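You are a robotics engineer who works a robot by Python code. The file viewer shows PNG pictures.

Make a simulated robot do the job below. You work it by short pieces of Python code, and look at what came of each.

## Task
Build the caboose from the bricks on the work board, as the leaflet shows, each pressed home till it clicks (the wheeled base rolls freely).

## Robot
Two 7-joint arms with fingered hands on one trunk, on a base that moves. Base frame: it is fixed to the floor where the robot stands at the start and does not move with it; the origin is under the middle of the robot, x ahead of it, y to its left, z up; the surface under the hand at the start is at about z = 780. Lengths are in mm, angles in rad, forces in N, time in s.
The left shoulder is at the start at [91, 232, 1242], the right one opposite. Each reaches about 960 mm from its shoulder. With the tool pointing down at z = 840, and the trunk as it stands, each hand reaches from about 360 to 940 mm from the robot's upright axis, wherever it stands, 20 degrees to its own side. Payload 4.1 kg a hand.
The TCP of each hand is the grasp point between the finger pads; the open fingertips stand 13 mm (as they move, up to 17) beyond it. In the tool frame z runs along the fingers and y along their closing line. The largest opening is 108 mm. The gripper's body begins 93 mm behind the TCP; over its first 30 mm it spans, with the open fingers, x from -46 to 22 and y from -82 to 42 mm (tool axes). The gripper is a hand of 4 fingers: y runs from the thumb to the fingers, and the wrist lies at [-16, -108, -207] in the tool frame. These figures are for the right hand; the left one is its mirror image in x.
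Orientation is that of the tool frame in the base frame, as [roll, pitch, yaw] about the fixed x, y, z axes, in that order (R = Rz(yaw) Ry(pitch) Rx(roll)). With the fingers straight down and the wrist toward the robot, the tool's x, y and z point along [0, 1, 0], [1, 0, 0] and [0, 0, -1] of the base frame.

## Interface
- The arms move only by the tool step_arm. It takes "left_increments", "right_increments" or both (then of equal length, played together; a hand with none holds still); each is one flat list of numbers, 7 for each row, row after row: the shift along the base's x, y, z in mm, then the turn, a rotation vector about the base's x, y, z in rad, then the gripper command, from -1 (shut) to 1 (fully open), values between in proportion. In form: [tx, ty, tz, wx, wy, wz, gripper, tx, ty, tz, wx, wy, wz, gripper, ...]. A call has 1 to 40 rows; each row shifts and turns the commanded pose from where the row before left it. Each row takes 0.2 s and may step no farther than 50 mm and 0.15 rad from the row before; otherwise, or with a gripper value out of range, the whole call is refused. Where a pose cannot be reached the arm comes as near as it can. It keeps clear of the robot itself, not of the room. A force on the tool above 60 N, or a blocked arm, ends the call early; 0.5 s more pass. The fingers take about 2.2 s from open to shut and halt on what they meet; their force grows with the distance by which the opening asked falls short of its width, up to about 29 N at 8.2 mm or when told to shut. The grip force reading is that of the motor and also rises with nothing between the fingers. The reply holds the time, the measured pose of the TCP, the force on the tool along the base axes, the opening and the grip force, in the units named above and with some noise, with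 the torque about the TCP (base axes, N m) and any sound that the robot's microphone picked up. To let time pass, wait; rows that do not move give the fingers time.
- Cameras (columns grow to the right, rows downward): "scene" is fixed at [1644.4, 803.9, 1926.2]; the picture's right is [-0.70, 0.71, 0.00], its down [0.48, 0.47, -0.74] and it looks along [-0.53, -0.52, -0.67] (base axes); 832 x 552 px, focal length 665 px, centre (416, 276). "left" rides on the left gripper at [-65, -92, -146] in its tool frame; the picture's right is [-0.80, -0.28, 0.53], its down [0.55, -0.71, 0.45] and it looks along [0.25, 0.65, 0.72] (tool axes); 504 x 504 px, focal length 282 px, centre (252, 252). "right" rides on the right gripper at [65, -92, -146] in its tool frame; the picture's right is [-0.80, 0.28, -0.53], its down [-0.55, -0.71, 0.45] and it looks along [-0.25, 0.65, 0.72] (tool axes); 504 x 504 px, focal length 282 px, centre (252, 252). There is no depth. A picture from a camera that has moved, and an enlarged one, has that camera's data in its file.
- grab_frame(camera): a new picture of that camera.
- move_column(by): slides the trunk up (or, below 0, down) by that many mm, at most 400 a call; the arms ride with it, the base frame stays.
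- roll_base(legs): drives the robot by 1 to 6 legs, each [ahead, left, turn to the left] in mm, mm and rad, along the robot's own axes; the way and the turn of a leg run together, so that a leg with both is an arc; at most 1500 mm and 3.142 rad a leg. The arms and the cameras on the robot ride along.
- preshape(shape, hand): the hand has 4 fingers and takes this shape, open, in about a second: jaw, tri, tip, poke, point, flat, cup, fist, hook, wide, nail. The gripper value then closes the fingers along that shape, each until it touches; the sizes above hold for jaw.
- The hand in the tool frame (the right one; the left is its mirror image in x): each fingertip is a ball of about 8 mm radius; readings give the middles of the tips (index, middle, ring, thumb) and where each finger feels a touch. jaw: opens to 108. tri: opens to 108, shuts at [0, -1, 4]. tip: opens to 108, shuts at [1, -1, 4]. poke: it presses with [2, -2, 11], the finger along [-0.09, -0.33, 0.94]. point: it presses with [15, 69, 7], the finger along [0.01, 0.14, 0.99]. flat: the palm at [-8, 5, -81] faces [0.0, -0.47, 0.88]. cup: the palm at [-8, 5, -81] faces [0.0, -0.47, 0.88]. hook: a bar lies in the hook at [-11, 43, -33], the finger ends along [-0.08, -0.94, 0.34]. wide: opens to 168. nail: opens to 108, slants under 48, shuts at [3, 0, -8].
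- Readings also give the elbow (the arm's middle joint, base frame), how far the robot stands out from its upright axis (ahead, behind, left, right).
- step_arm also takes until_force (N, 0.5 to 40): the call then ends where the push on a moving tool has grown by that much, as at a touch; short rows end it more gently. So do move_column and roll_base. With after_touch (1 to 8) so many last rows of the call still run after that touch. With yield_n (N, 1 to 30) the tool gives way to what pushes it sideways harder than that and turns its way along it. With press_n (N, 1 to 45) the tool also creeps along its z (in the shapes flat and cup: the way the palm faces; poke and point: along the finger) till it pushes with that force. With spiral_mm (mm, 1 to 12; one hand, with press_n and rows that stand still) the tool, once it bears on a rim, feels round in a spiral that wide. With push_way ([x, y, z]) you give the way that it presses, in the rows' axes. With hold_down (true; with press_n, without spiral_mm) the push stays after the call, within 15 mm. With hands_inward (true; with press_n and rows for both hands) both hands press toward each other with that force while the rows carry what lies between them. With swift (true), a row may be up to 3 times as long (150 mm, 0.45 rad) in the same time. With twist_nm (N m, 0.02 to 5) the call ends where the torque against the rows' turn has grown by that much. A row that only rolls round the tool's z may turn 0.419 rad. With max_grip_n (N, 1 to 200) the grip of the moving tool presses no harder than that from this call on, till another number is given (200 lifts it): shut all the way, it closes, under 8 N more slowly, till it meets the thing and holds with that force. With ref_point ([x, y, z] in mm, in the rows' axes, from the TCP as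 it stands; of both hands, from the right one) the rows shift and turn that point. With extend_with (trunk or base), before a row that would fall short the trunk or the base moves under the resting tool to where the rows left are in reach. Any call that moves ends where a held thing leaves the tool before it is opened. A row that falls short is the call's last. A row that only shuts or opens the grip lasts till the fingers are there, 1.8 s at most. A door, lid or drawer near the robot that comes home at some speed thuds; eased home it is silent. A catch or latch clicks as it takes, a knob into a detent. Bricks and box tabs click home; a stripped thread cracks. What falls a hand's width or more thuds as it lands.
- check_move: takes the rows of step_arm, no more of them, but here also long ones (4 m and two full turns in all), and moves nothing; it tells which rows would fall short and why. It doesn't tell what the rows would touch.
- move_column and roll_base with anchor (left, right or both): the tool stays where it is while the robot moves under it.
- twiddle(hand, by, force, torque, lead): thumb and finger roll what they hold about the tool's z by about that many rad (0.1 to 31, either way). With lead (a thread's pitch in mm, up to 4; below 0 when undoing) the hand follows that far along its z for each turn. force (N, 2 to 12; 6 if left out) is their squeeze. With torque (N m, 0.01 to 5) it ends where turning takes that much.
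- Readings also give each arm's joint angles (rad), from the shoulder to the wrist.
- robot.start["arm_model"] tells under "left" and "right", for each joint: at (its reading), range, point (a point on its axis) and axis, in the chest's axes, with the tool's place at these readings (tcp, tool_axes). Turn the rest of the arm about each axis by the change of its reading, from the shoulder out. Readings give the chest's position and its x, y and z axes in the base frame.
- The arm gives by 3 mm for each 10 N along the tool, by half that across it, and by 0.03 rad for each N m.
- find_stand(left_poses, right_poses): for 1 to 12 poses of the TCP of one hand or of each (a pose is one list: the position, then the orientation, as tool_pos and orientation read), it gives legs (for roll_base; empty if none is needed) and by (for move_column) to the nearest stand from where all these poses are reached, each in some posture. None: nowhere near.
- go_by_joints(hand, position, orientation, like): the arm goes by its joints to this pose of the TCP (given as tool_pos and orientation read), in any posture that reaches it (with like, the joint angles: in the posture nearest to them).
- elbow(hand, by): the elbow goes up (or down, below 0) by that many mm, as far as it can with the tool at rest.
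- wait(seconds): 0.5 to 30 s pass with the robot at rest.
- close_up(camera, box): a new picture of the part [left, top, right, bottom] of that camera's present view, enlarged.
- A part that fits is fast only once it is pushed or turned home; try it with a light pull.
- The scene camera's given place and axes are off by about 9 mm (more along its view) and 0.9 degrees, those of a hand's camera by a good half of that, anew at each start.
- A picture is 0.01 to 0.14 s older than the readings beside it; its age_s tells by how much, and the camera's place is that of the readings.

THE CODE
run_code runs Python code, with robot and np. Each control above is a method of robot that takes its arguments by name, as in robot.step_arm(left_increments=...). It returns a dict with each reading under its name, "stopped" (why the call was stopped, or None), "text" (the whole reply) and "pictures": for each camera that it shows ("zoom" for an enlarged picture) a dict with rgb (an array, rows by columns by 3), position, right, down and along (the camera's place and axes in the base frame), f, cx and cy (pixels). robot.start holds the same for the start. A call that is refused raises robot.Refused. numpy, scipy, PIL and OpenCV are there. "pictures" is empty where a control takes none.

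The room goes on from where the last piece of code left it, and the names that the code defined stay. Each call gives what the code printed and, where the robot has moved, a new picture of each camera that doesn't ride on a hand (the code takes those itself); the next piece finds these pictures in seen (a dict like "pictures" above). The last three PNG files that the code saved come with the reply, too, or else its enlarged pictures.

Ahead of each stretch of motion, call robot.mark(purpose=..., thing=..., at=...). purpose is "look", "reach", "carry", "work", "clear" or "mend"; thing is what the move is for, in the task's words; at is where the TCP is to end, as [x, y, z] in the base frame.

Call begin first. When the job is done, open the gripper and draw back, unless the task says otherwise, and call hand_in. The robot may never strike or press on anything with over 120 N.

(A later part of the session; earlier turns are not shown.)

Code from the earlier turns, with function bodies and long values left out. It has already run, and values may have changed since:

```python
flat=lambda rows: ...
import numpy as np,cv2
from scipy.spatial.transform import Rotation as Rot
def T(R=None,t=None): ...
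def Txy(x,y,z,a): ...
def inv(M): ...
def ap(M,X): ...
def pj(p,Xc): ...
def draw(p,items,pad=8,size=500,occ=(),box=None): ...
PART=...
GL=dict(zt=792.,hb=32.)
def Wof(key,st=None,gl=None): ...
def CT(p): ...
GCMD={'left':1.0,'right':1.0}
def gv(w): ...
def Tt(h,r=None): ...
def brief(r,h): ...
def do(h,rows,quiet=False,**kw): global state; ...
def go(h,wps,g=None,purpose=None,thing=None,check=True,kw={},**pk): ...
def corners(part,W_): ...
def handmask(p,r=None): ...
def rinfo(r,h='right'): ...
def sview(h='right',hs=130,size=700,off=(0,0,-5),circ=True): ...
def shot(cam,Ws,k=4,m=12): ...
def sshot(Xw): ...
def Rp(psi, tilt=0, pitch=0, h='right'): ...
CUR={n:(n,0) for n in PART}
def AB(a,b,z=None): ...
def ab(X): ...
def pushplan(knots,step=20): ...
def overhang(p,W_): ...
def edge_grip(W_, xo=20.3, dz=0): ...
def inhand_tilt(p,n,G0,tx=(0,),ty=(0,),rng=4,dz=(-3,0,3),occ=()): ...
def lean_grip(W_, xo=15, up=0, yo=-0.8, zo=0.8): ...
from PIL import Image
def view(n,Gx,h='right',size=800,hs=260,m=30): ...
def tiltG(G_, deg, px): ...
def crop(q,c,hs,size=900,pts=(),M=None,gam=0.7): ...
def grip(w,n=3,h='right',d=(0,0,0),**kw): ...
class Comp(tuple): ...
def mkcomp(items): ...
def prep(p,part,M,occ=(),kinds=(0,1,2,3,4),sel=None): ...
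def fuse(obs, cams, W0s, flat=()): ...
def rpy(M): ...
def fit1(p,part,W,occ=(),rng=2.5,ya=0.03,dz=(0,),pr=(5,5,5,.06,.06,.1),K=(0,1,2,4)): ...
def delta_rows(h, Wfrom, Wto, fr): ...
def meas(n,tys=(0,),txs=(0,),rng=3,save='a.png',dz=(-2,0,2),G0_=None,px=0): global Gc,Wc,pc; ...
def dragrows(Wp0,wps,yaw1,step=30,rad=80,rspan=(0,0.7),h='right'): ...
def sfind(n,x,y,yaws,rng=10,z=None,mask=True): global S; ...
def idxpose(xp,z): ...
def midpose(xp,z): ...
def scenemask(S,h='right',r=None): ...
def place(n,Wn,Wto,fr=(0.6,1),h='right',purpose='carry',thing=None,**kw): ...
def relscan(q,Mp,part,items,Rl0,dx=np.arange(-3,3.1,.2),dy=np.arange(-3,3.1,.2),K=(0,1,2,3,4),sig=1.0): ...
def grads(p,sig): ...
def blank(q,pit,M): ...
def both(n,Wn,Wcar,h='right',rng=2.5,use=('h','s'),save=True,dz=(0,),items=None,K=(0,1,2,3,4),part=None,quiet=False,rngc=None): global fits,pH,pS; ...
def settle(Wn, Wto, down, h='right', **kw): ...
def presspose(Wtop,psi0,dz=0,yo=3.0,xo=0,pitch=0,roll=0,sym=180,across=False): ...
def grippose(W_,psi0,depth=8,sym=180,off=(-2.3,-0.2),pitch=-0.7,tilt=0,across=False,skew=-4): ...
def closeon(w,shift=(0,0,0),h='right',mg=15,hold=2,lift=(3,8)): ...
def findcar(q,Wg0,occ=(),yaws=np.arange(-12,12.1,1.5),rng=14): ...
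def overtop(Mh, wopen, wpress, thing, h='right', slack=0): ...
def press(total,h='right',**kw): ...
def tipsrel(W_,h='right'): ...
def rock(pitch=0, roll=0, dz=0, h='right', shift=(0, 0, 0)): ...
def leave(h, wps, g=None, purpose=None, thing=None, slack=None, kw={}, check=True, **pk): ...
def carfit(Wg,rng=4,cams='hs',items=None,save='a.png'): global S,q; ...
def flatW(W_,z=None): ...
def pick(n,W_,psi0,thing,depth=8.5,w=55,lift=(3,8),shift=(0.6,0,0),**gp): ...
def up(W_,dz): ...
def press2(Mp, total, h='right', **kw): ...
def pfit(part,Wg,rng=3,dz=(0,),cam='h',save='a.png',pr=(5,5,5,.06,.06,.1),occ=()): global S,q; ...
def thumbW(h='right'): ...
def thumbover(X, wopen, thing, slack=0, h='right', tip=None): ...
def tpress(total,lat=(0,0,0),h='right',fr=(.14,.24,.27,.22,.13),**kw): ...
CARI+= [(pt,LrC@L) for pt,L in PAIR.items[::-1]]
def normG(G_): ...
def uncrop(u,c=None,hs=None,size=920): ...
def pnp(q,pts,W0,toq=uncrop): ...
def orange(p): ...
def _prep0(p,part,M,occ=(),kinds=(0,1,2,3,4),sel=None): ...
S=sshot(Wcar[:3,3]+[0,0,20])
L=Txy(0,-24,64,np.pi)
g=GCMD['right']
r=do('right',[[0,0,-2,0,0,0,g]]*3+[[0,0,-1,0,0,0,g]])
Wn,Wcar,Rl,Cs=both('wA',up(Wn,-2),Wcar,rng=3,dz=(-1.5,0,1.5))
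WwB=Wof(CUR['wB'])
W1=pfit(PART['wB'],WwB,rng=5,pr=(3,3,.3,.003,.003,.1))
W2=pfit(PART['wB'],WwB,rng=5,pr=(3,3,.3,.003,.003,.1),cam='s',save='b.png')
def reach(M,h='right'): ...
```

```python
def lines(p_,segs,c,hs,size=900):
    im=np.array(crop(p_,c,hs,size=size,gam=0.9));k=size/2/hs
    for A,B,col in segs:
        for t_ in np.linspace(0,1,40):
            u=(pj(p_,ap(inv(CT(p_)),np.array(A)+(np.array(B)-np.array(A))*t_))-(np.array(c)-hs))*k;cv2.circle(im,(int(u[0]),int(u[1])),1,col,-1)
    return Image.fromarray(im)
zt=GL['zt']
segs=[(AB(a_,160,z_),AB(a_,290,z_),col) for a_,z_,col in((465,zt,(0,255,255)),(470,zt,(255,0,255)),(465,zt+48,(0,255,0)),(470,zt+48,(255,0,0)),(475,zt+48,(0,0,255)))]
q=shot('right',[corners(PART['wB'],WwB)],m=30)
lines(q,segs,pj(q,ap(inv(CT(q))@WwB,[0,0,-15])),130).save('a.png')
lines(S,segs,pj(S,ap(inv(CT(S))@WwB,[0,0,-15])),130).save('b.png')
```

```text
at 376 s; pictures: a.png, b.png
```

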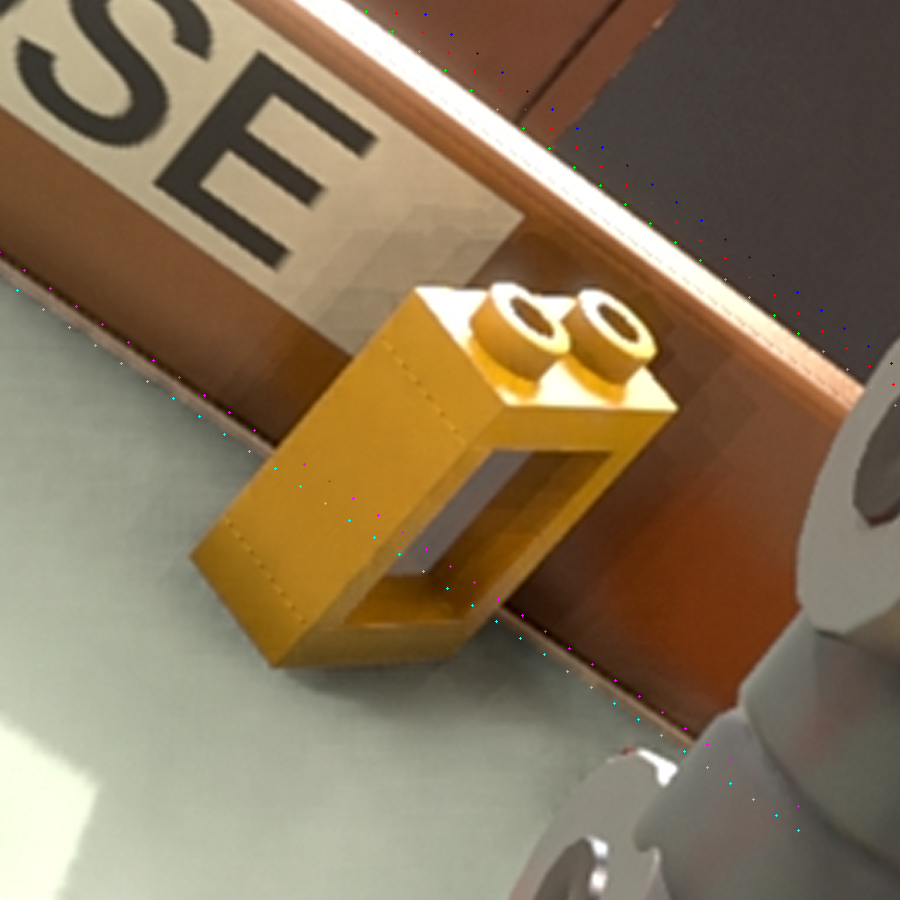

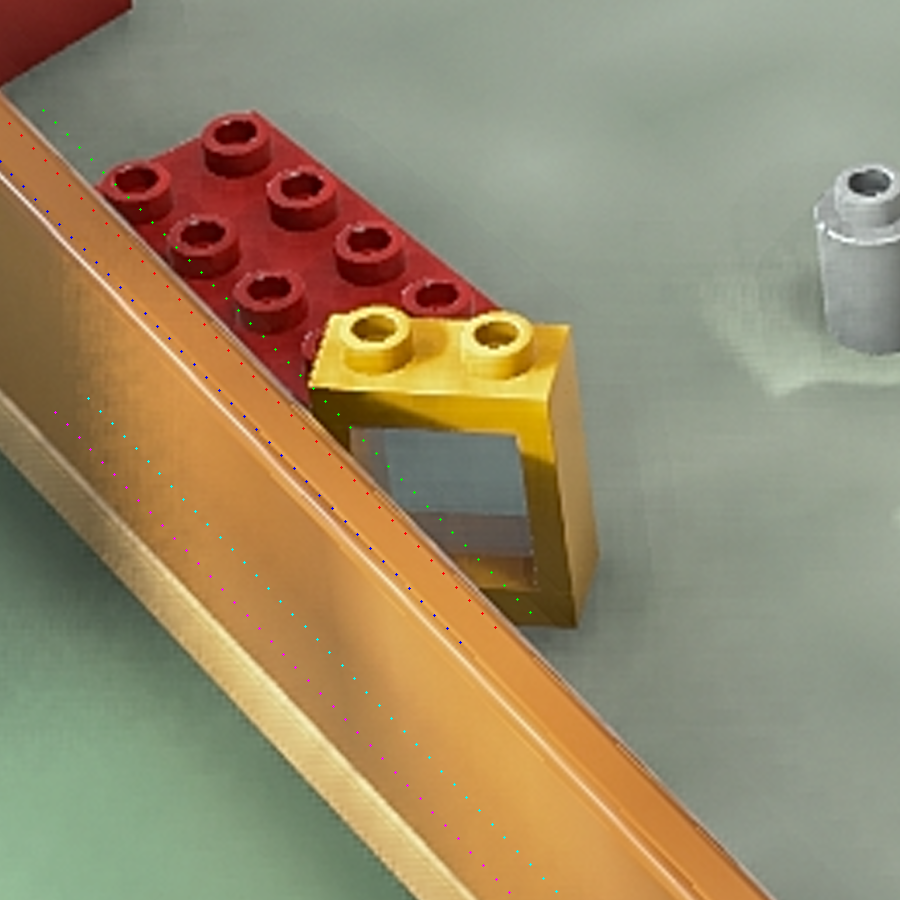

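```python
g=GCMD['right'];P0=Tt('right')[:3,3]
robot.mark(purpose='clear',thing='window',at=[float(P0[0]+12),float(P0[1]-4),float(P0[2]+54)])
ax=Tt('right')[:3,0]
r=do('right',[[0,0,4,0,0,0,g],[0,0,0,0,0,0,gv(46)],[0,0,12,0,0,0,gv(46)],[2,0,24]+list(ax*0.08)+[gv(60)],[10,-4,18]+list(ax*0.12)+[gv(76)]],max_grip_n=200)
robot.mark(purpose='reach',thing='second window',at=[825.,-397.,856.])
r=robot.preshape(shape='tip',hand='right');state=r;GCMD['right']=1.0;brief(r,'right');rinfo(r)
Wcar=carfit(Wcar,rng=3)
```

```text
t=379.9 right pos [ 626.4 -348.4  929.3] ori [2.954, 0.046, 1.324] F [0.0, 0.2, 0.4] Tq [-0.01, 0.01, 0.01] w 78.8 gf 0.1 | stop: None []
t=380.8 right pos [ 626.3 -348.4  929.4] ori [2.954, 0.046, 1.324] F [-0.2, 0.7, -0.6] Tq [0.03, -0.03, 0.0] w 100.5 gf 0.1 | stop: None []
['right_fingertips: [[-0.3, 61.8, 3.7], [-9.0, -2.4, -49.5], [-26.8, -8.7, -60.2], [-7.1, -61.6, 2.0]]']
h 1886 0.81 [ 635.  -350.1  823.7] [  -0.02    0.14 -104.75]
s 2316 0.59 [ 634.6 -351.   821.8] [   0.07   -0.13 -104.72]
at 382 s; pictures: scene, a.png
```

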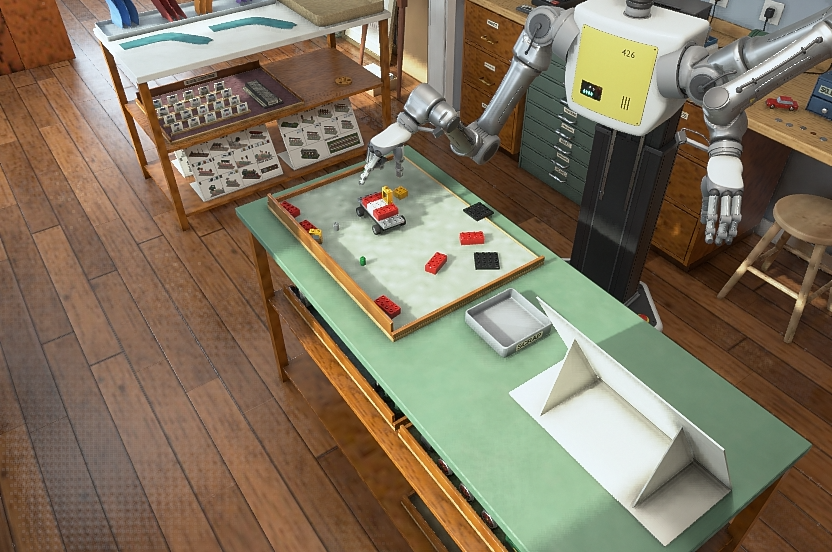

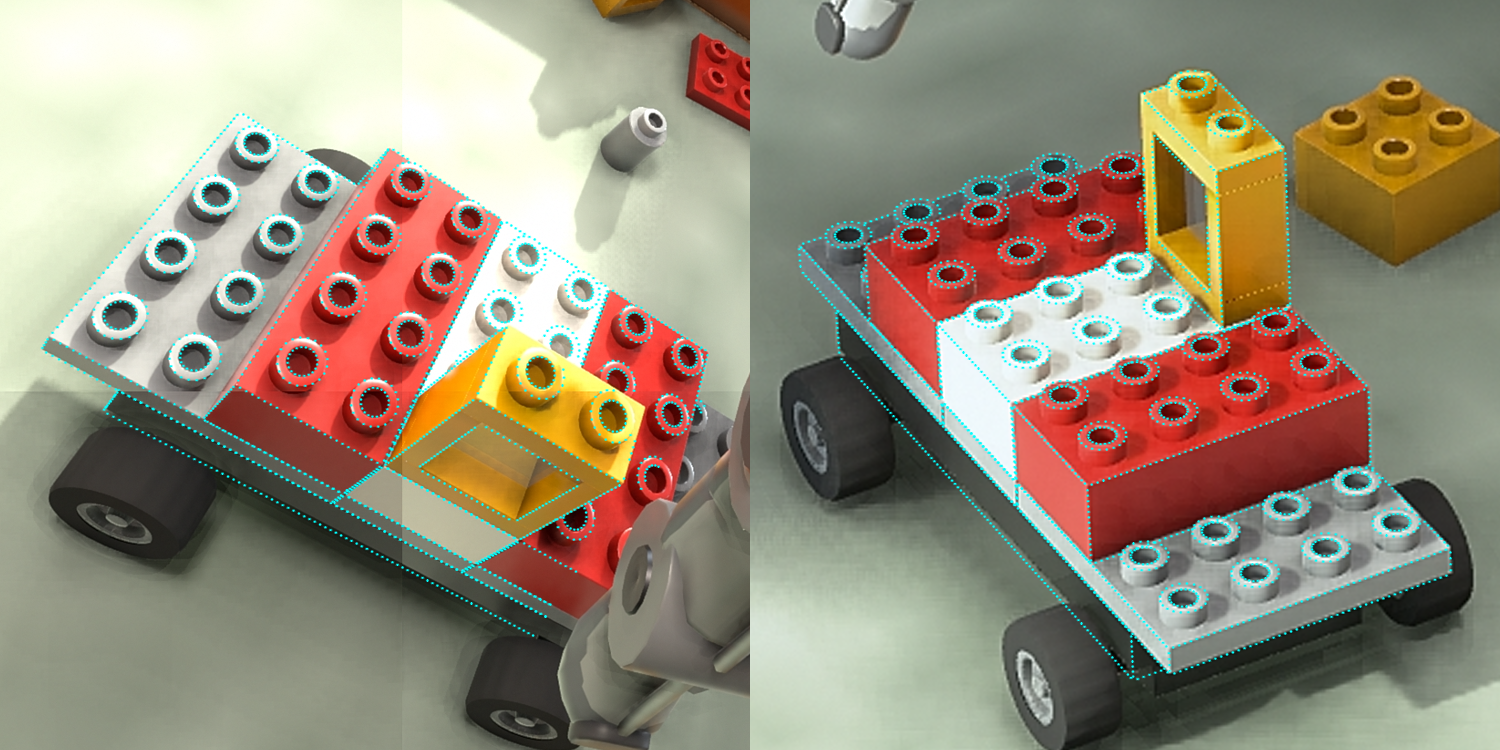

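```python
Wcar=flatW(Wcar,823.7)
WB=Txy(828.1,-401.4,829.8,np.radians(129.8))
def pinchpose(W_,pt,psi,tilt,pitch=-4,gp=(0.6,0.3,3.0)):
    R_=Rp(psi,tilt,pitch);return T(R_,ap(W_,pt)-R_@np.array(gp))
Mg=pinchpose(WB,[4,0,-3.2],52,28);Mh=Mg.copy();Mh[:3,3]+=[-3,1,28]
r=go('right',[[Mh[0,3]-40,Mh[1,3]+8,905],Mh],gv(30),'reach','second window',rad=40,gspan=(0,0.7),nmin=11);rinfo(r)
def tips2(W_,h='right'): return np.round(ap(inv(W_)@Tt(h),np.array(state[h+'_fingertips'])[[0,3]]),1).tolist()
WB2=pfit(PART['wB'],WB,rng=4)
sview('right',150,off=(0,0,15)).save('b.png')
```

```text
t=387.6 right pos [ 819.7 -397.1  856.4] ori [3.062, 0.482, 2.436] F [-0.2, -0.3, -0.5] Tq [-0.02, -0.01, 0.02] w 29.6 gf 0.0 | stop: None []
   err [-1.84  0.08 -1.1 ] [ 3.87  3.8  -5.03] rows 11
['right_fingertips: [[-0.3, 22.3, 3.4], [-9.5, -4.0, -51.3], [-26.8, -8.7, -60.2], [-0.4, -23.9, 2.7]]']
fit 273 0.92 [ 828.3 -400.7  830. ] [ -0.59   0.65 129.  ] tips [[11.1, -18.1, 25.1], [1.3, 26.9, 22.8]]
at 388 s; pictures: scene, a.png, b.png
```

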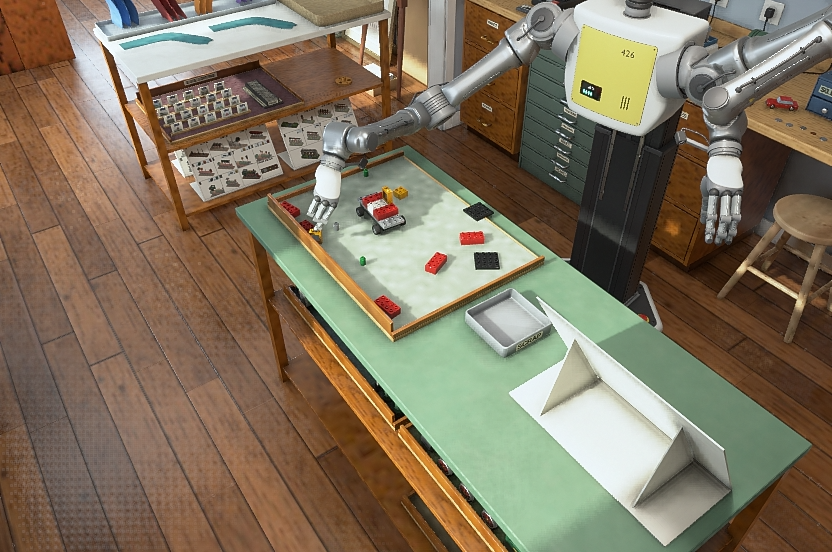

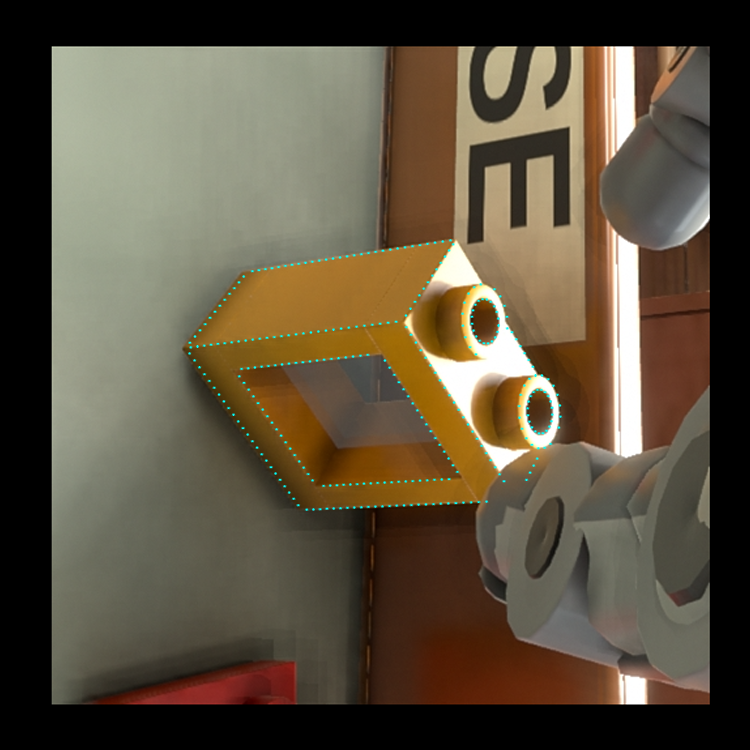

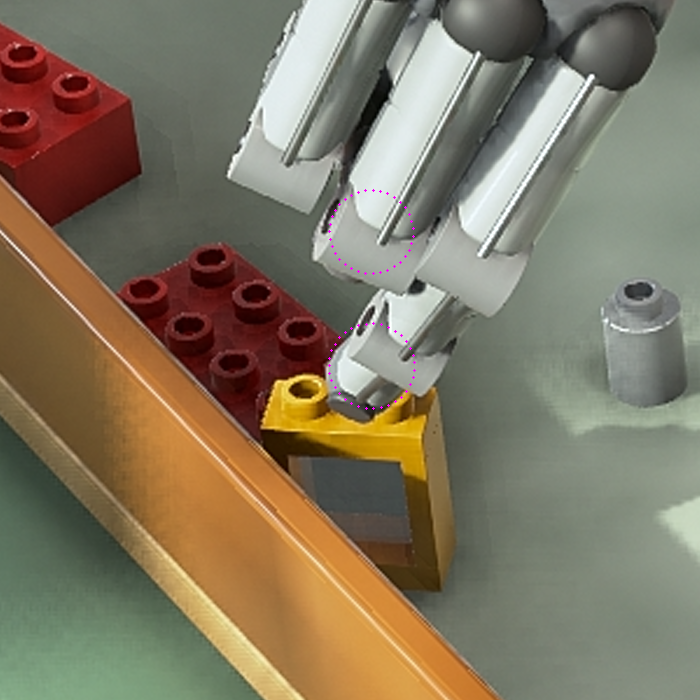

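```python
WB=flatW(WB2,829.9)
Mg=pinchpose(WB,[3.5,0,-3.2],52,28,gp=(0.3,-0.3,3.0))
r=go('right',[Mg],None,'reach','second window',nmin=4,kw=dict(until_force=4));rinfo(r)
WB2=pfit(PART['wB'],WB,rng=3)
sview('right',130,off=(0,0,10)).save('b.png')
```

```text
t=389.2 right pos [ 826.8 -397.   830.4] ori [3.063, 0.491, 2.444] F [0.2, -0.3, -0.2] Tq [0.0, 0.0, 0.01] w 29.6 gf 0.0 | stop: None []
   err [1.49 0.24 0.9 ] [-2.61 -2.51  2.5 ] rows 4
['right_fingertips: [[-0.3, 22.3, 3.4], [-9.5, -4.0, -51.3], [-26.8, -8.7, -60.2], [-0.4, -23.9, 2.7]]']
fit 229 0.86 [ 827.9 -401.8  829.4] [ -0.36   0.2  129.59] tips [[7.5, -24.5, -0.4], [-2.3, 20.6, -2.7]]
at 389 s; pictures: scene, a.png, b.png
```

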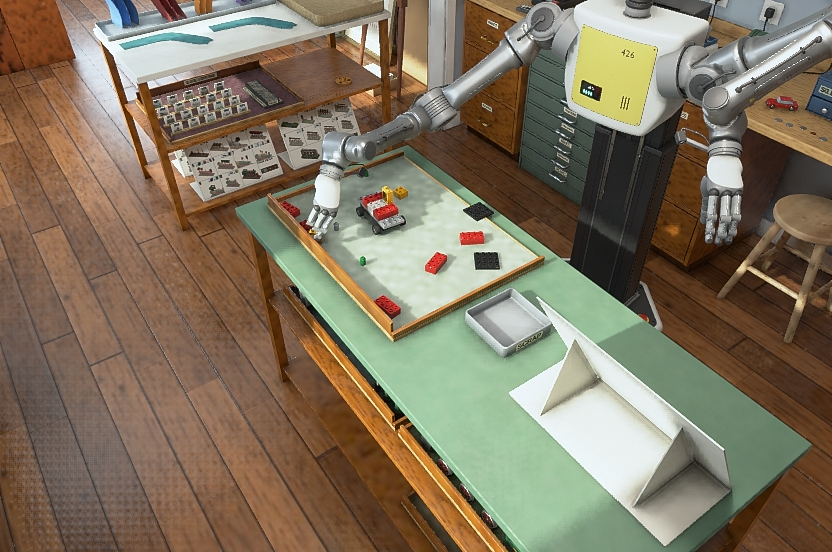

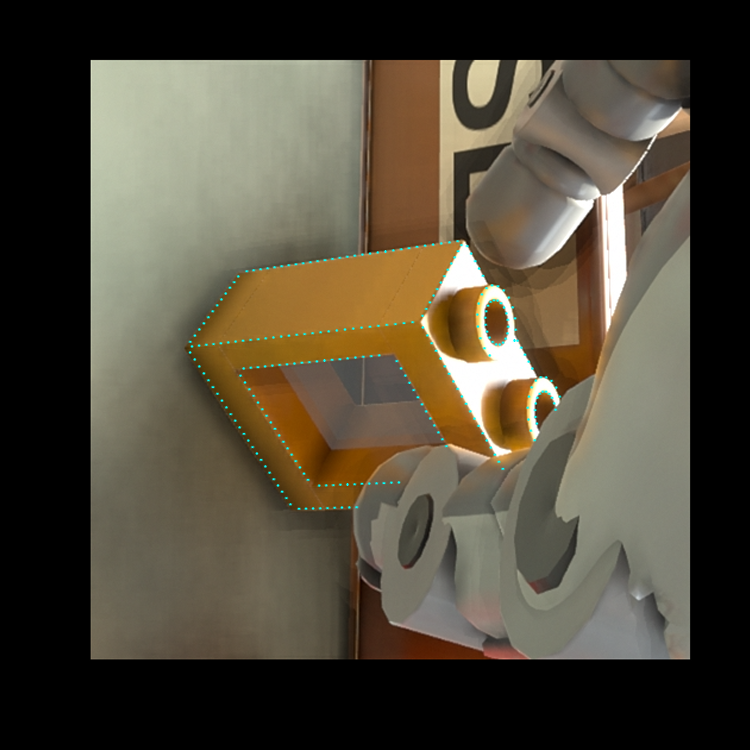

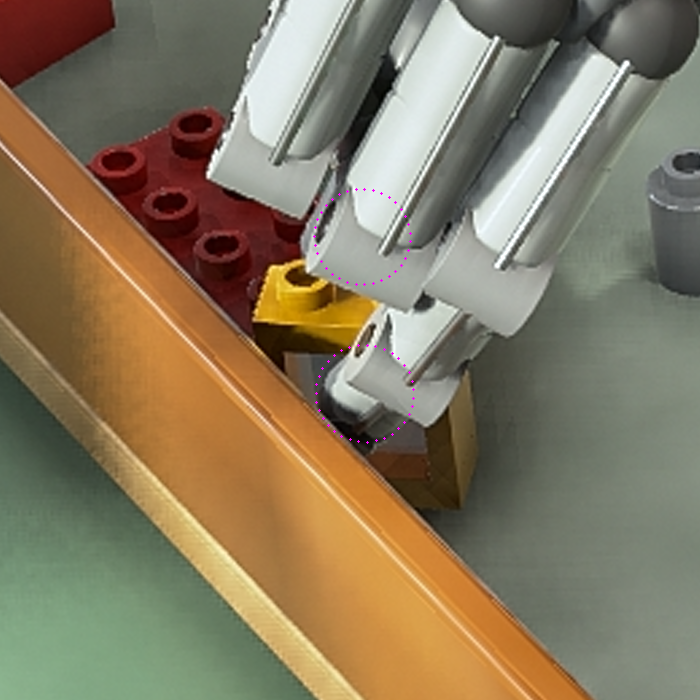

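```python
WB=flatW(WB2);d=WB[:3,:3]@[0.8,2.0,-1.9];g=GCMD['right']
robot.mark(purpose='carry',thing='second window',at=[float(v) for v in Tt('right')[:3,3]+d+[-3,0,11]])
M0=Tt('right').copy();M0[:3,3]+=d;G_=inv(M0)@WB;g2=gv(8)
r=do('right',[list(d)+[0,0,0,g],[0,0,0,0,0,0,g2],[0,0,0,0,0,0,g2],[0,0,0,0,0,0,g2],[-0.5,0,3,0,0,0,g2],[-3,0.5,8,0,0,0,g2]],max_grip_n=11);rinfo(r)
Wn=pfit(PART['wB'],Tt('right')@G_,rng=4,dz=(-3,0,3),pr=(5,5,5,.2,.2,.2))
sview('right',130,circ=False,off=(0,0,15)).save('b.png')
```

```text
t=391.5 right pos [ 819.4 -397.6  839.7] ori [3.063, 0.491, 2.444] F [0.0, 0.4, -0.2] Tq [0.02, 0.03, -0.01] w 8.9 gf 5.8 | stop: None []
['right_fingertips: [[0.6, 11.0, 5.0], [-8.7, -2.6, -63.0], [-26.2, -5.2, -70.1], [-0.2, -16.3, 3.0]]', 'right_touch: [[1.1, 5.9, 3.4], -, -, [0.1, -8.3, 4.3]]']
fit 159 0.58 [ 817.3 -401.7  845.1] [  0.96  -2.35 133.93] tips [[1.0, -16.0, -9.1], [-2.7, 11.2, -9.2]]
at 391 s; pictures: scene, a.png, b.png
```

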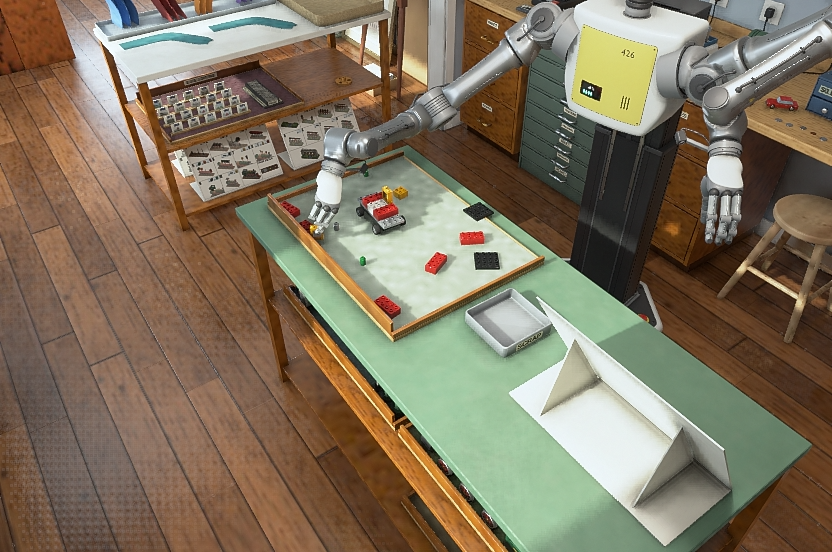

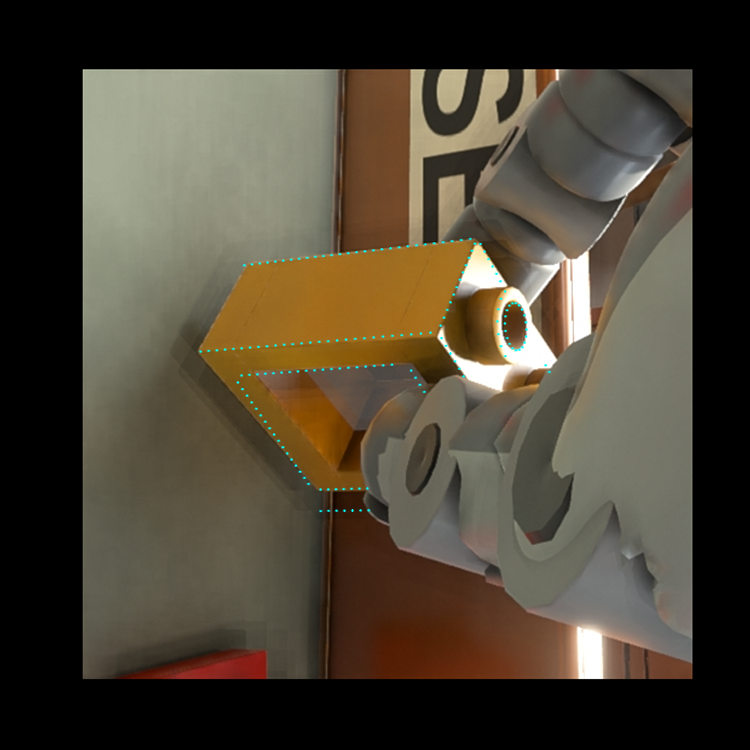

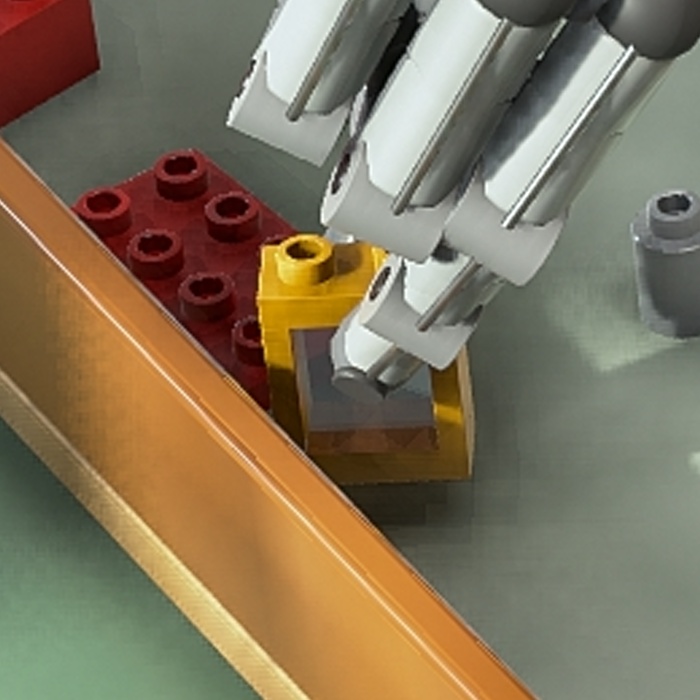

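```python
def multifit(part,W0,guesses,cam='h',rng=3,dz=(-2,0,2),save='a.png',pr=(5,5,5,.2,.2,.2),occ=()):
    global q,S
    its=part.items if isinstance(part,Comp) else [(part,np.eye(4))]
    if cam=='h':q=shot('right',[corners(pt,W0@L_) for pt,L_ in its],m=30);handmask(q);p_=q
    else:S=sshot(W0[:3,3]);scenemask(S);p_=S
    out=[]
    for gs in guesses:
        try:f=fit1(p_,part,W0@T(Rot.from_rotvec(np.radians(gs)).as_matrix()),occ=occ,rng=rng,dz=dz,pr=pr)
        except Exception as e:continue
        if f is not None:out.append((f['inl']*min(1,f['n']/60),f,gs))
    out.sort(key=lambda o:-o[0]);f=out[0][1];W_=CT(p_)@f['M']
    print([(round(o[0],2),o[2]) for o in out[:4]],'n',f['n'],np.round(W_[:3,3],1),rpy(W_),'tips',tipsrel(W_))
    if save:draw(p_,[(part,f['M'])],pad=25,size=750).save(save)
    return W_
Wn=multifit(PART['wB'],Tt('right')@G_,[(a,b,c) for a in(-4,0,4) for b in(-4,0,4) for c in(8,13)])
Gw=inv(q['tool'])@Wn
W2=pfit(PART['wB'],Wn,rng=4,pr=(5,5,5,.15,.15,.15),cam='s',save='b.png')
```

```text
[(0.96, (0, 0, 8)), (0.95, (-4, -4, 8)), (0.95, (-4, -4, 13)), (0.95, (-4, 0, 13))] n 167 [ 823.8 -401.2  842.2] [ -2.84   0.63 137.34] tips [[4.8, -10.7, -6.9], [2.7, 16.5, -5.3]]
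fit 202 0.67 [ 822.1 -401.8  841.2] [ -0.45  -0.08 138.34] tips [[3.8, -12.7, -5.5], [2.2, 14.6, -5.0]]
at 391 s; pictures: a.png, b.png
```

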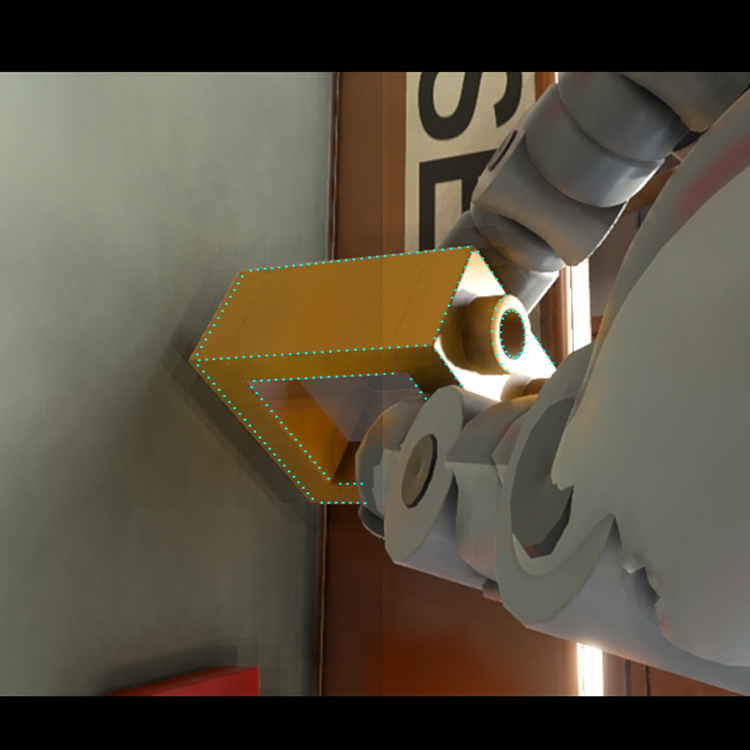

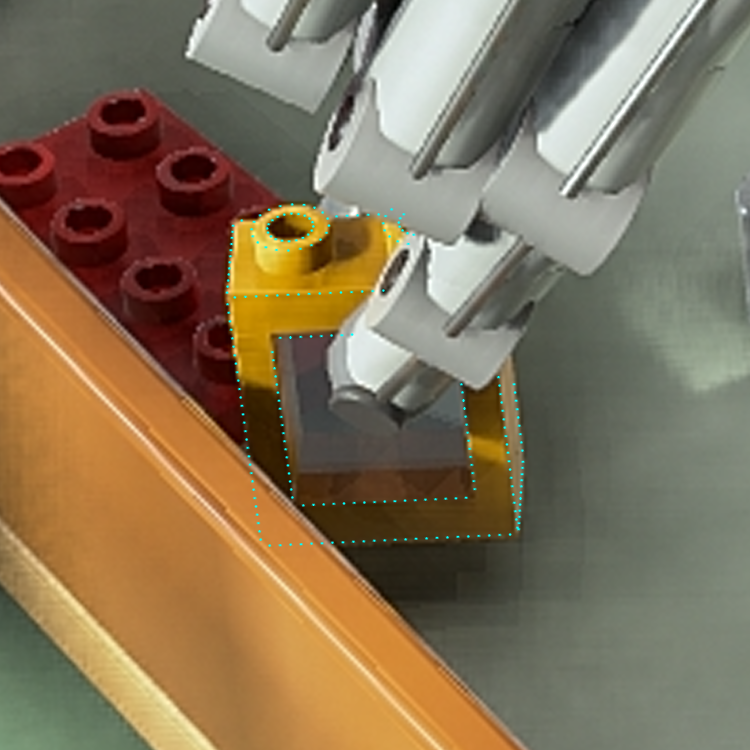

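```python
Wm=Wn.copy();Wm[:3,3]=(Wn[:3,3]+W2[:3,3])/2;Wm[:3,:3]=Rot.from_matrix([Wn[:3,:3],W2[:3,:3]]).mean().as_matrix();Gw=inv(q['tool'])@Wm
L=Txy(0,24,64,np.pi)
Wh=Wcar@Txy(0,0,14,0)@L;M1=Wh@inv(Gw);P0=Tt('right')[:3,3];print(M1[:3,3],rpy(M1))
r=go('right',[[P0[0]-25,P0[1]+6,895],[M1[0,3]+12,M1[1,3]-3,906],M1],None,'carry','second window',rad=30,rspan=(0.15,0.9),step=32);rinfo(r)
Wn,Wcar,Rl,Cs=both('wB',Tt('right')@Gw,Wcar,rngc=4,rng=4,dz=(-2,0,2));print('foot',np.round(ap(Rl,[0,0,-38.4]),2),tipsrel(Wn))
```

```text
[ 661.17 -351.19  900.29] [177.46  27.66  78.4 ]
t=395.5 right pos [ 662.5 -349.9  899.2] ori [3.099, 0.479, 1.371] F [-1.0, 0.5, 0.7] Tq [-0.01, -0.02, 0.0] w 7.0 gf 1.2 | stop: None []
   err [ 1.33  1.29 -1.09] [3.95 0.71 1.9 ] rows 14
['right_fingertips: [[0.6, 11.0, 5.0], [-8.7, -4.5, -54.9], [-26.8, -7.1, -64.4], [-0.2, -12.9, 2.4]]', 'right_touch: [[0.6, 5.7, 0.6], -, -, [-1.2, -7.2, 0.7]]']
h part n 114 inl 0.25 d [-4.1 -1.2  2.9] [-0.9  0.8  0.6]
h car  n 2000 inl 0.84 d [-1.2 -0.6  0.2] [-0.1 -0.  -0.1]
s part n 178 inl 0.19 d [-3.8 -4.   1.8] [-0.2 -0.5 -0.4]
s car  n 1884 inl 0.58 d [ 0.5  0.  -1.5] [-0.  -0.2 -0. ]
part in car [-0.47 24.94 76.9 ] +- [8.03 8.03 8.  ] rpy [   0.09   -0.22 -179.81] cost 0.7 car [ 635.3 -349.   823.7] -104.83
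foot [-0.62 24.88 38.5 ] [[4.7, -12.9, -5.7], [3.4, 11.1, -3.9]]
at 396 s; pictures: scene, a.png
```

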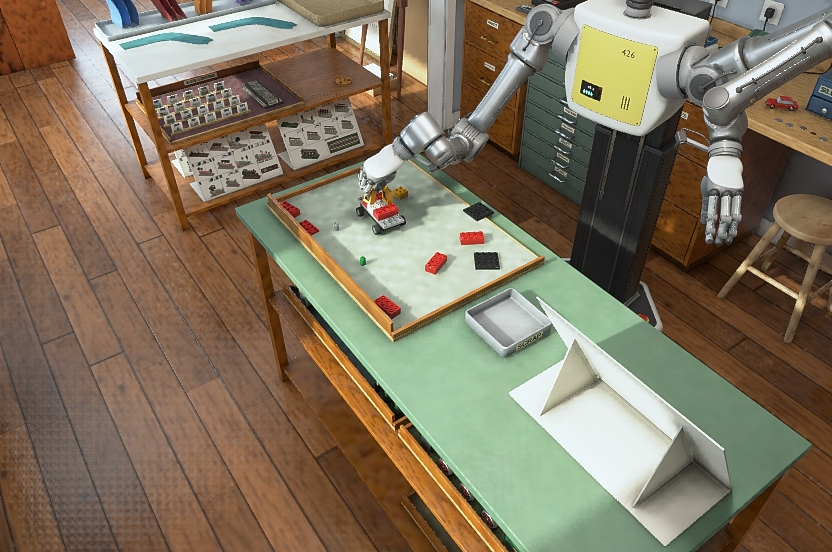

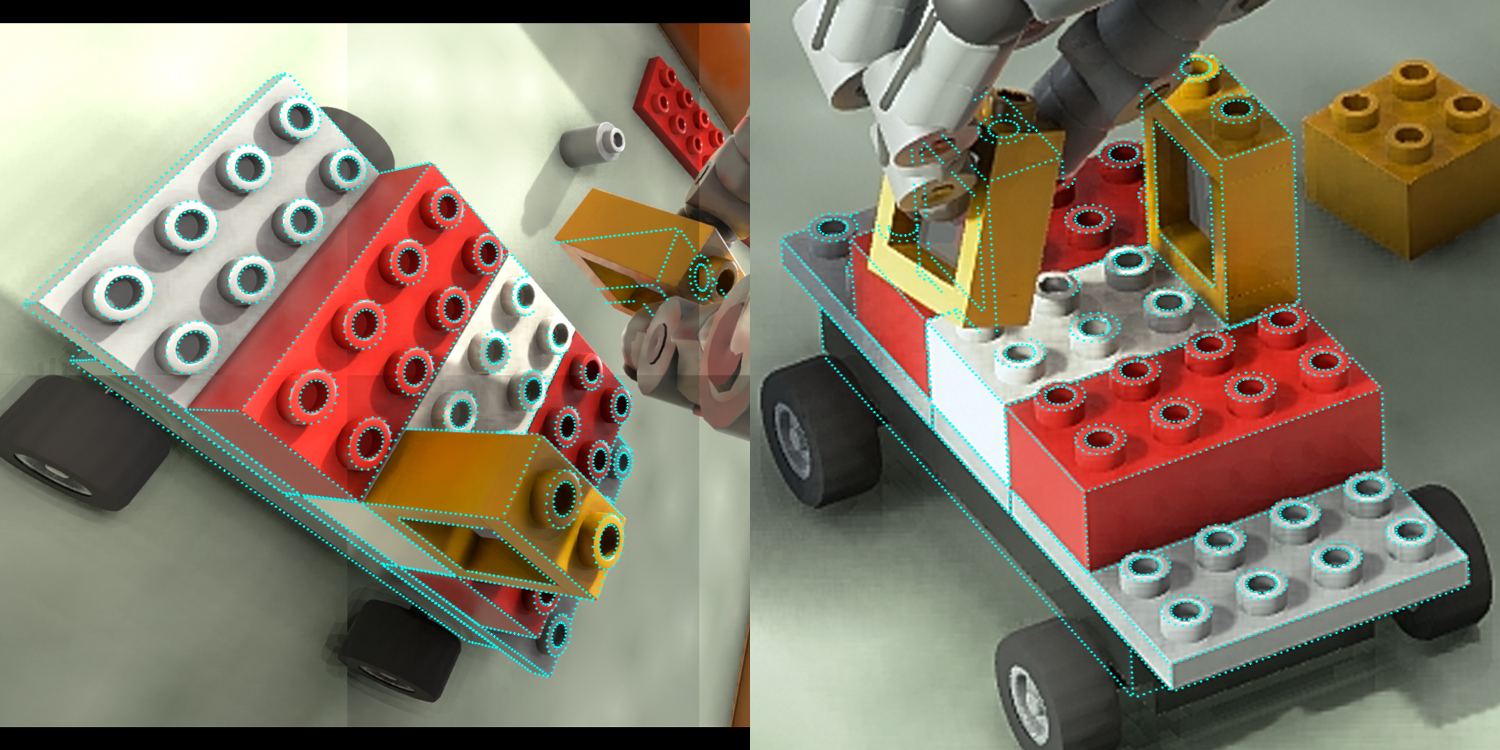

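```python
Wn=multifit(PART['wB'],up(Tt('right')@Gw,3),[(a,b,c) for a in(-24,-18,-12) for b in(-6,0,6) for c in(-4,4)],rng=4,dz=(-3,0,3))
Gw=inv(q['tool'])@Wn
W2=pfit(PART['wB'],Wn,rng=4,pr=(5,5,5,.15,.15,.15),cam='s',save='b.png')
print(np.round((inv(Wcar)@Wn)[:3,3],1),rpy(inv(Wcar)@Wn))
print('touch',np.round(ap(inv(Gw),np.array([t for t in state['right_touch'] if t is not None])),1))
```

```text
[(0.92, (-18, 0, -4)), (0.92, (-18, -6, 4)), (0.9, (-24, -6, -4)), (0.9, (-24, -6, 4))] n 167 [ 660.7 -356.   905.5] [-19.82  -6.31  82.33] tips [[2.8, -7.6, -14.4], [4.6, 14.3, -4.8]]
fit 156 0.67 [ 657.7 -357.6  903.7] [-19.45  -5.78  81.99] tips [[5.2, -10.8, -13.7], [6.8, 11.3, -4.2]]
[ 0.2 26.3 81.8] [ -19.83   -6.33 -172.83]
touch [[ 5.3 -4.1 -8.8]
 [ 4.3  8.  -4. ]]
at 396 s; pictures: a.png, b.png
```

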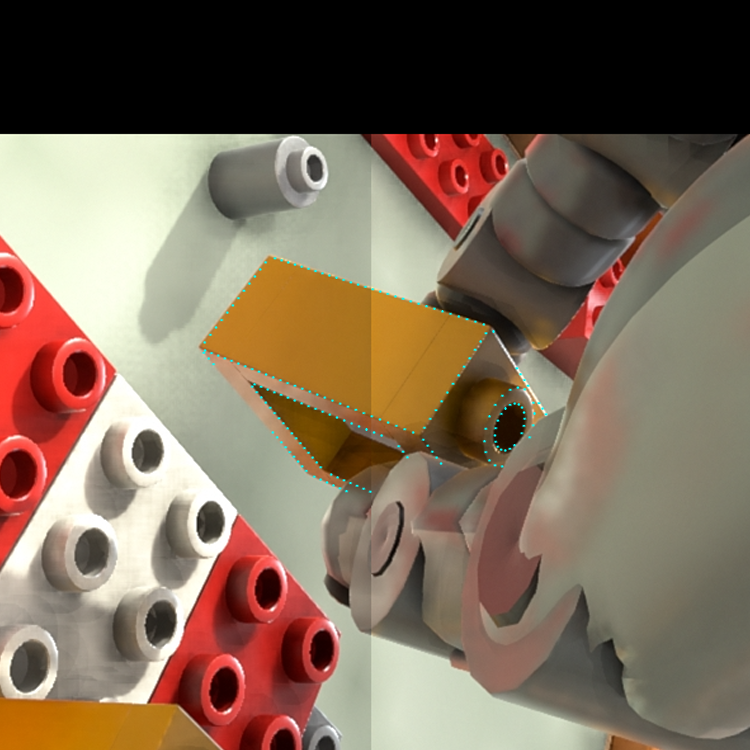

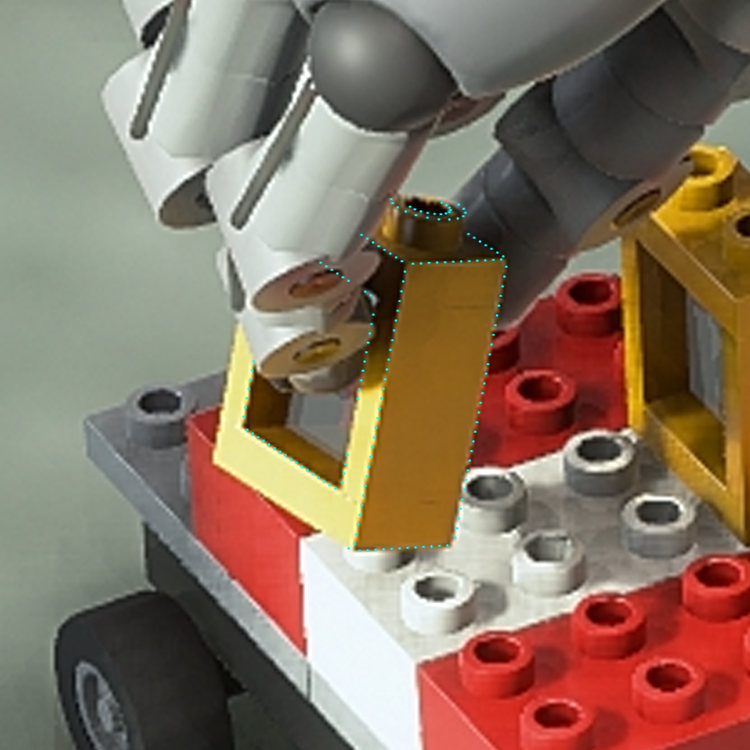

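```python
Wm=Wn.copy();Wm[:3,3]=(Wn[:3,3]+W2[:3,3])/2;Gw=inv(q['tool'])@Wm
M1=Wcar@Txy(0,0,13,0)@L@inv(Gw);print(M1[:3,3],rpy(M1))
r=go('right',[M1],gv(2),'carry','second window',nmin=6,astep=0.1,gspan=(0,0.05),kw=dict(max_grip_n=10));rinfo(r)
Wn=multifit(PART['wB'],Tt('right')@Gw,[(a,b,c) for a in(-12,-6,0,6) for b in(-6,0,6) for c in(-4,4)],rng=4,dz=(-3,0,3))
Wn,Wcar,Rl,Cs=both('wB',Wn,Wcar,rngc=4,rng=4,dz=(-2,0,2));print('foot',np.round(ap(Rl,[0,0,-38.4]),2),tipsrel(Wn))
```

```text
[ 660.53 -349.03  894.66] [-159.14   32.91   84.22]
t=397.2 right pos [ 659.9 -350.2  896.5] ori [-2.776, 0.582, 1.469] F [0.1, -0.5, -0.8] Tq [0.0, 0.0, -0.03] w 5.9 gf 5.0 | stop: None []
   err [-0.63 -1.17  1.84] [-7.49  2.01 -1.81] rows 6
['right_fingertips: [[1.1, 8.5, 4.0], [-9.0, -3.0, -59.7], [-27.3, -4.8, -68.0], [-1.1, -12.6, 3.4]]', 'right_touch: [[1.0, 5.9, 0.2], -, -, [-1.3, -6.7, 1.2]]']
[(0.91, (0, 0, -4)), (0.91, (0, 6, 4)), (0.9, (0, 0, 4)), (0.9, (6, 0, 4))] n 154 [ 659.9 -353.9  901.1] [ 1.32 -1.22 75.64] tips [[1.6, -6.2, -10.8], [1.5, 13.7, -3.2]]
h part n 172 inl 0.91 d [-0.3 -0.1 -0.3] [ 0.1 -0.4  0. ]
h car  n 1602 inl 0.82 d [-1.7 -0.2  0. ] [ 0.  -0.   0.1]
s part n 141 inl 0.72 d [-2.5  1.4 -0.5] [ 0.2  0.6 -0.1]
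s car  n 1857 inl 0.58 d [ 1.7 -0.  -1.6] [ 0.  -0.1  0.1]
part in car [-2.12 24.31 79.48] +- [0.39 0.26 0.33] rpy [   1.09   -0.62 -179.62] cost 3.1 car [ 635.9 -348.   823.7] -104.79
foot [-2.53 23.58 41.09] [[-0.1, -6.6, -12.8], [-0.3, 13.2, -5.2]]
at 397 s; pictures: scene, a.png
```

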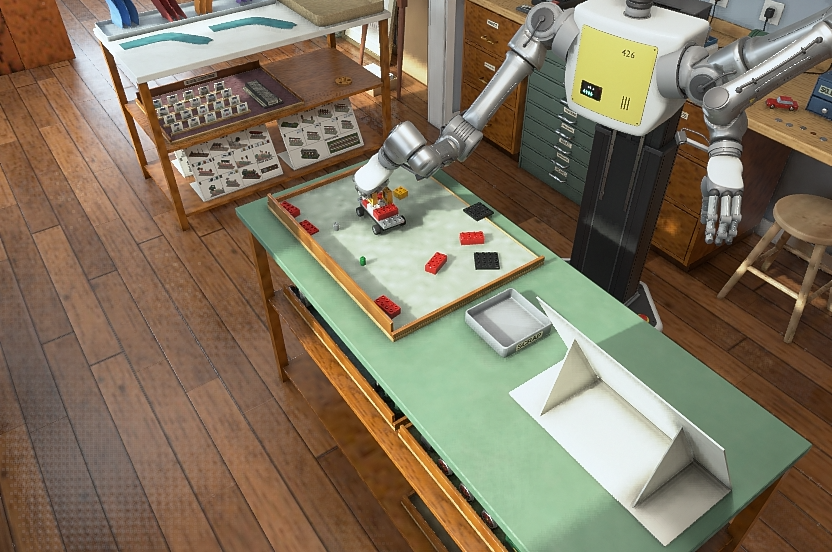

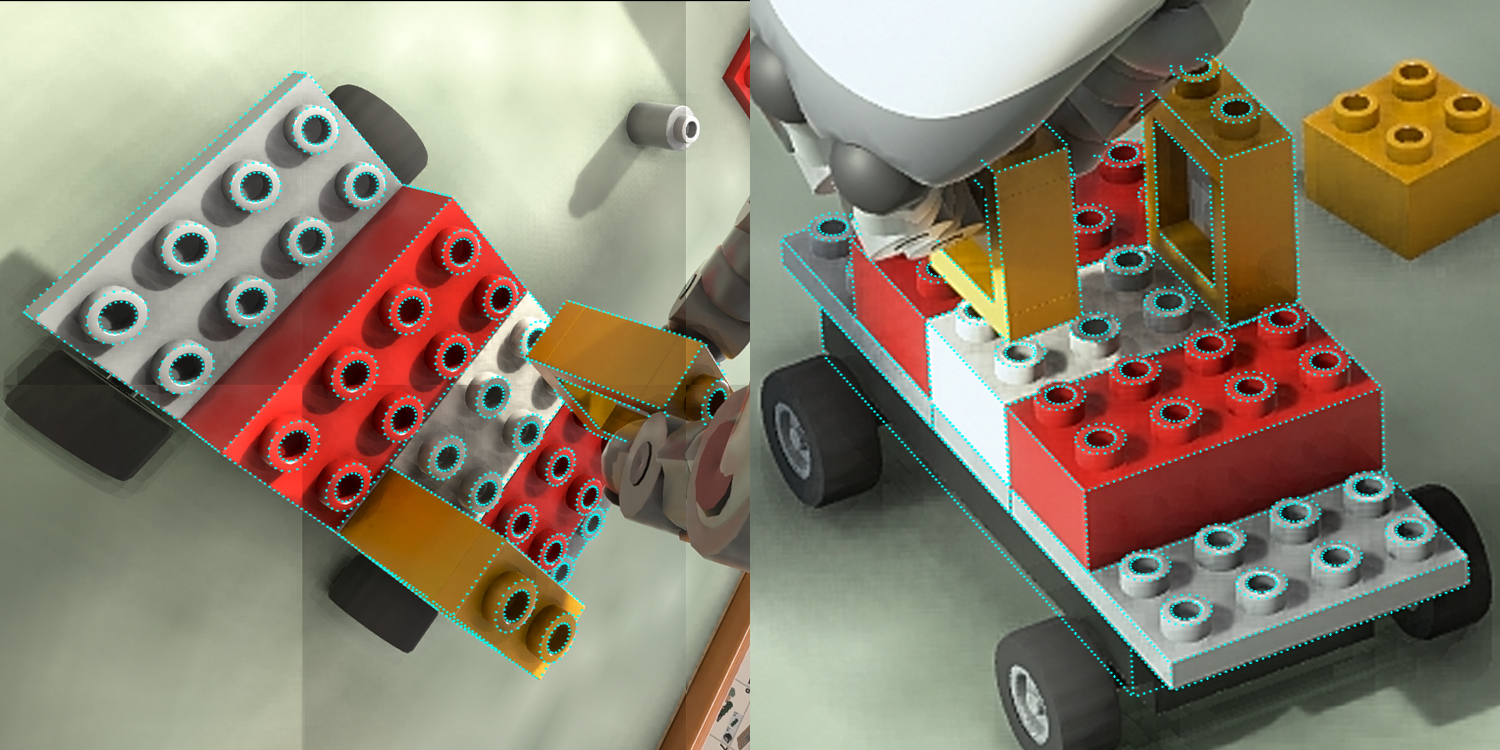

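```python
Wn=place('wB',Wn,Wcar@Txy(0,0,4.4+2,0)@L,fr=(0.5,0.85,1))
Wn,Wcar,Rl,Cs=both('wB',Wn,Wcar,rng=3.5,dz=(-2,0,2));print('foot',np.round(ap(Rl,[0,0,-38.4]),2),tipsrel(Wn))
```

```text
t=398.3 right pos [ 659.1 -351.4  886. ] ori [-2.793, 0.591, 1.451] F [0.7, -0.4, -0.2] Tq [0.0, -0.03, -0.02] w 6.0 gf 4.8 | stop: None []
['right_fingertips: [[1.1, 8.5, 4.0], [-9.0, -3.0, -59.7], [-27.3, -4.8, -68.0], [-1.1, -12.6, 3.4]]', 'right_touch: [[0.9, 6.3, 0.7], -, -, [-0.9, -7.1, 0.4]]']
h part n 171 inl 0.92 d [-2.5 -0.8  0.2] [ 0.4 -1.3  0.3]
h car  n 1544 inl 0.82 d [ 0.6 -0.8  0.4] [ 0.  -0.  -0.1]
s part n 141 inl 0.7 d [-1.  -1.4  1.4] [ 0.8 -0.5  0.1]
s car  n 1691 inl 0.58 d [ 2.7 -0.3 -1.5] [ 0.  -0.1  0. ]
part in car [-0.98 24.54 70.67] +- [0.38 0.26 0.33] rpy [   0.44   -0.8  -179.87] cost 2.3 car [ 635.4 -348.7  823.7] -104.86
foot [-1.52 24.24 32.28] [[0.4, -6.1, -14.5], [0.3, 13.7, -6.9]]
at 398 s; pictures: scene, a.png
```

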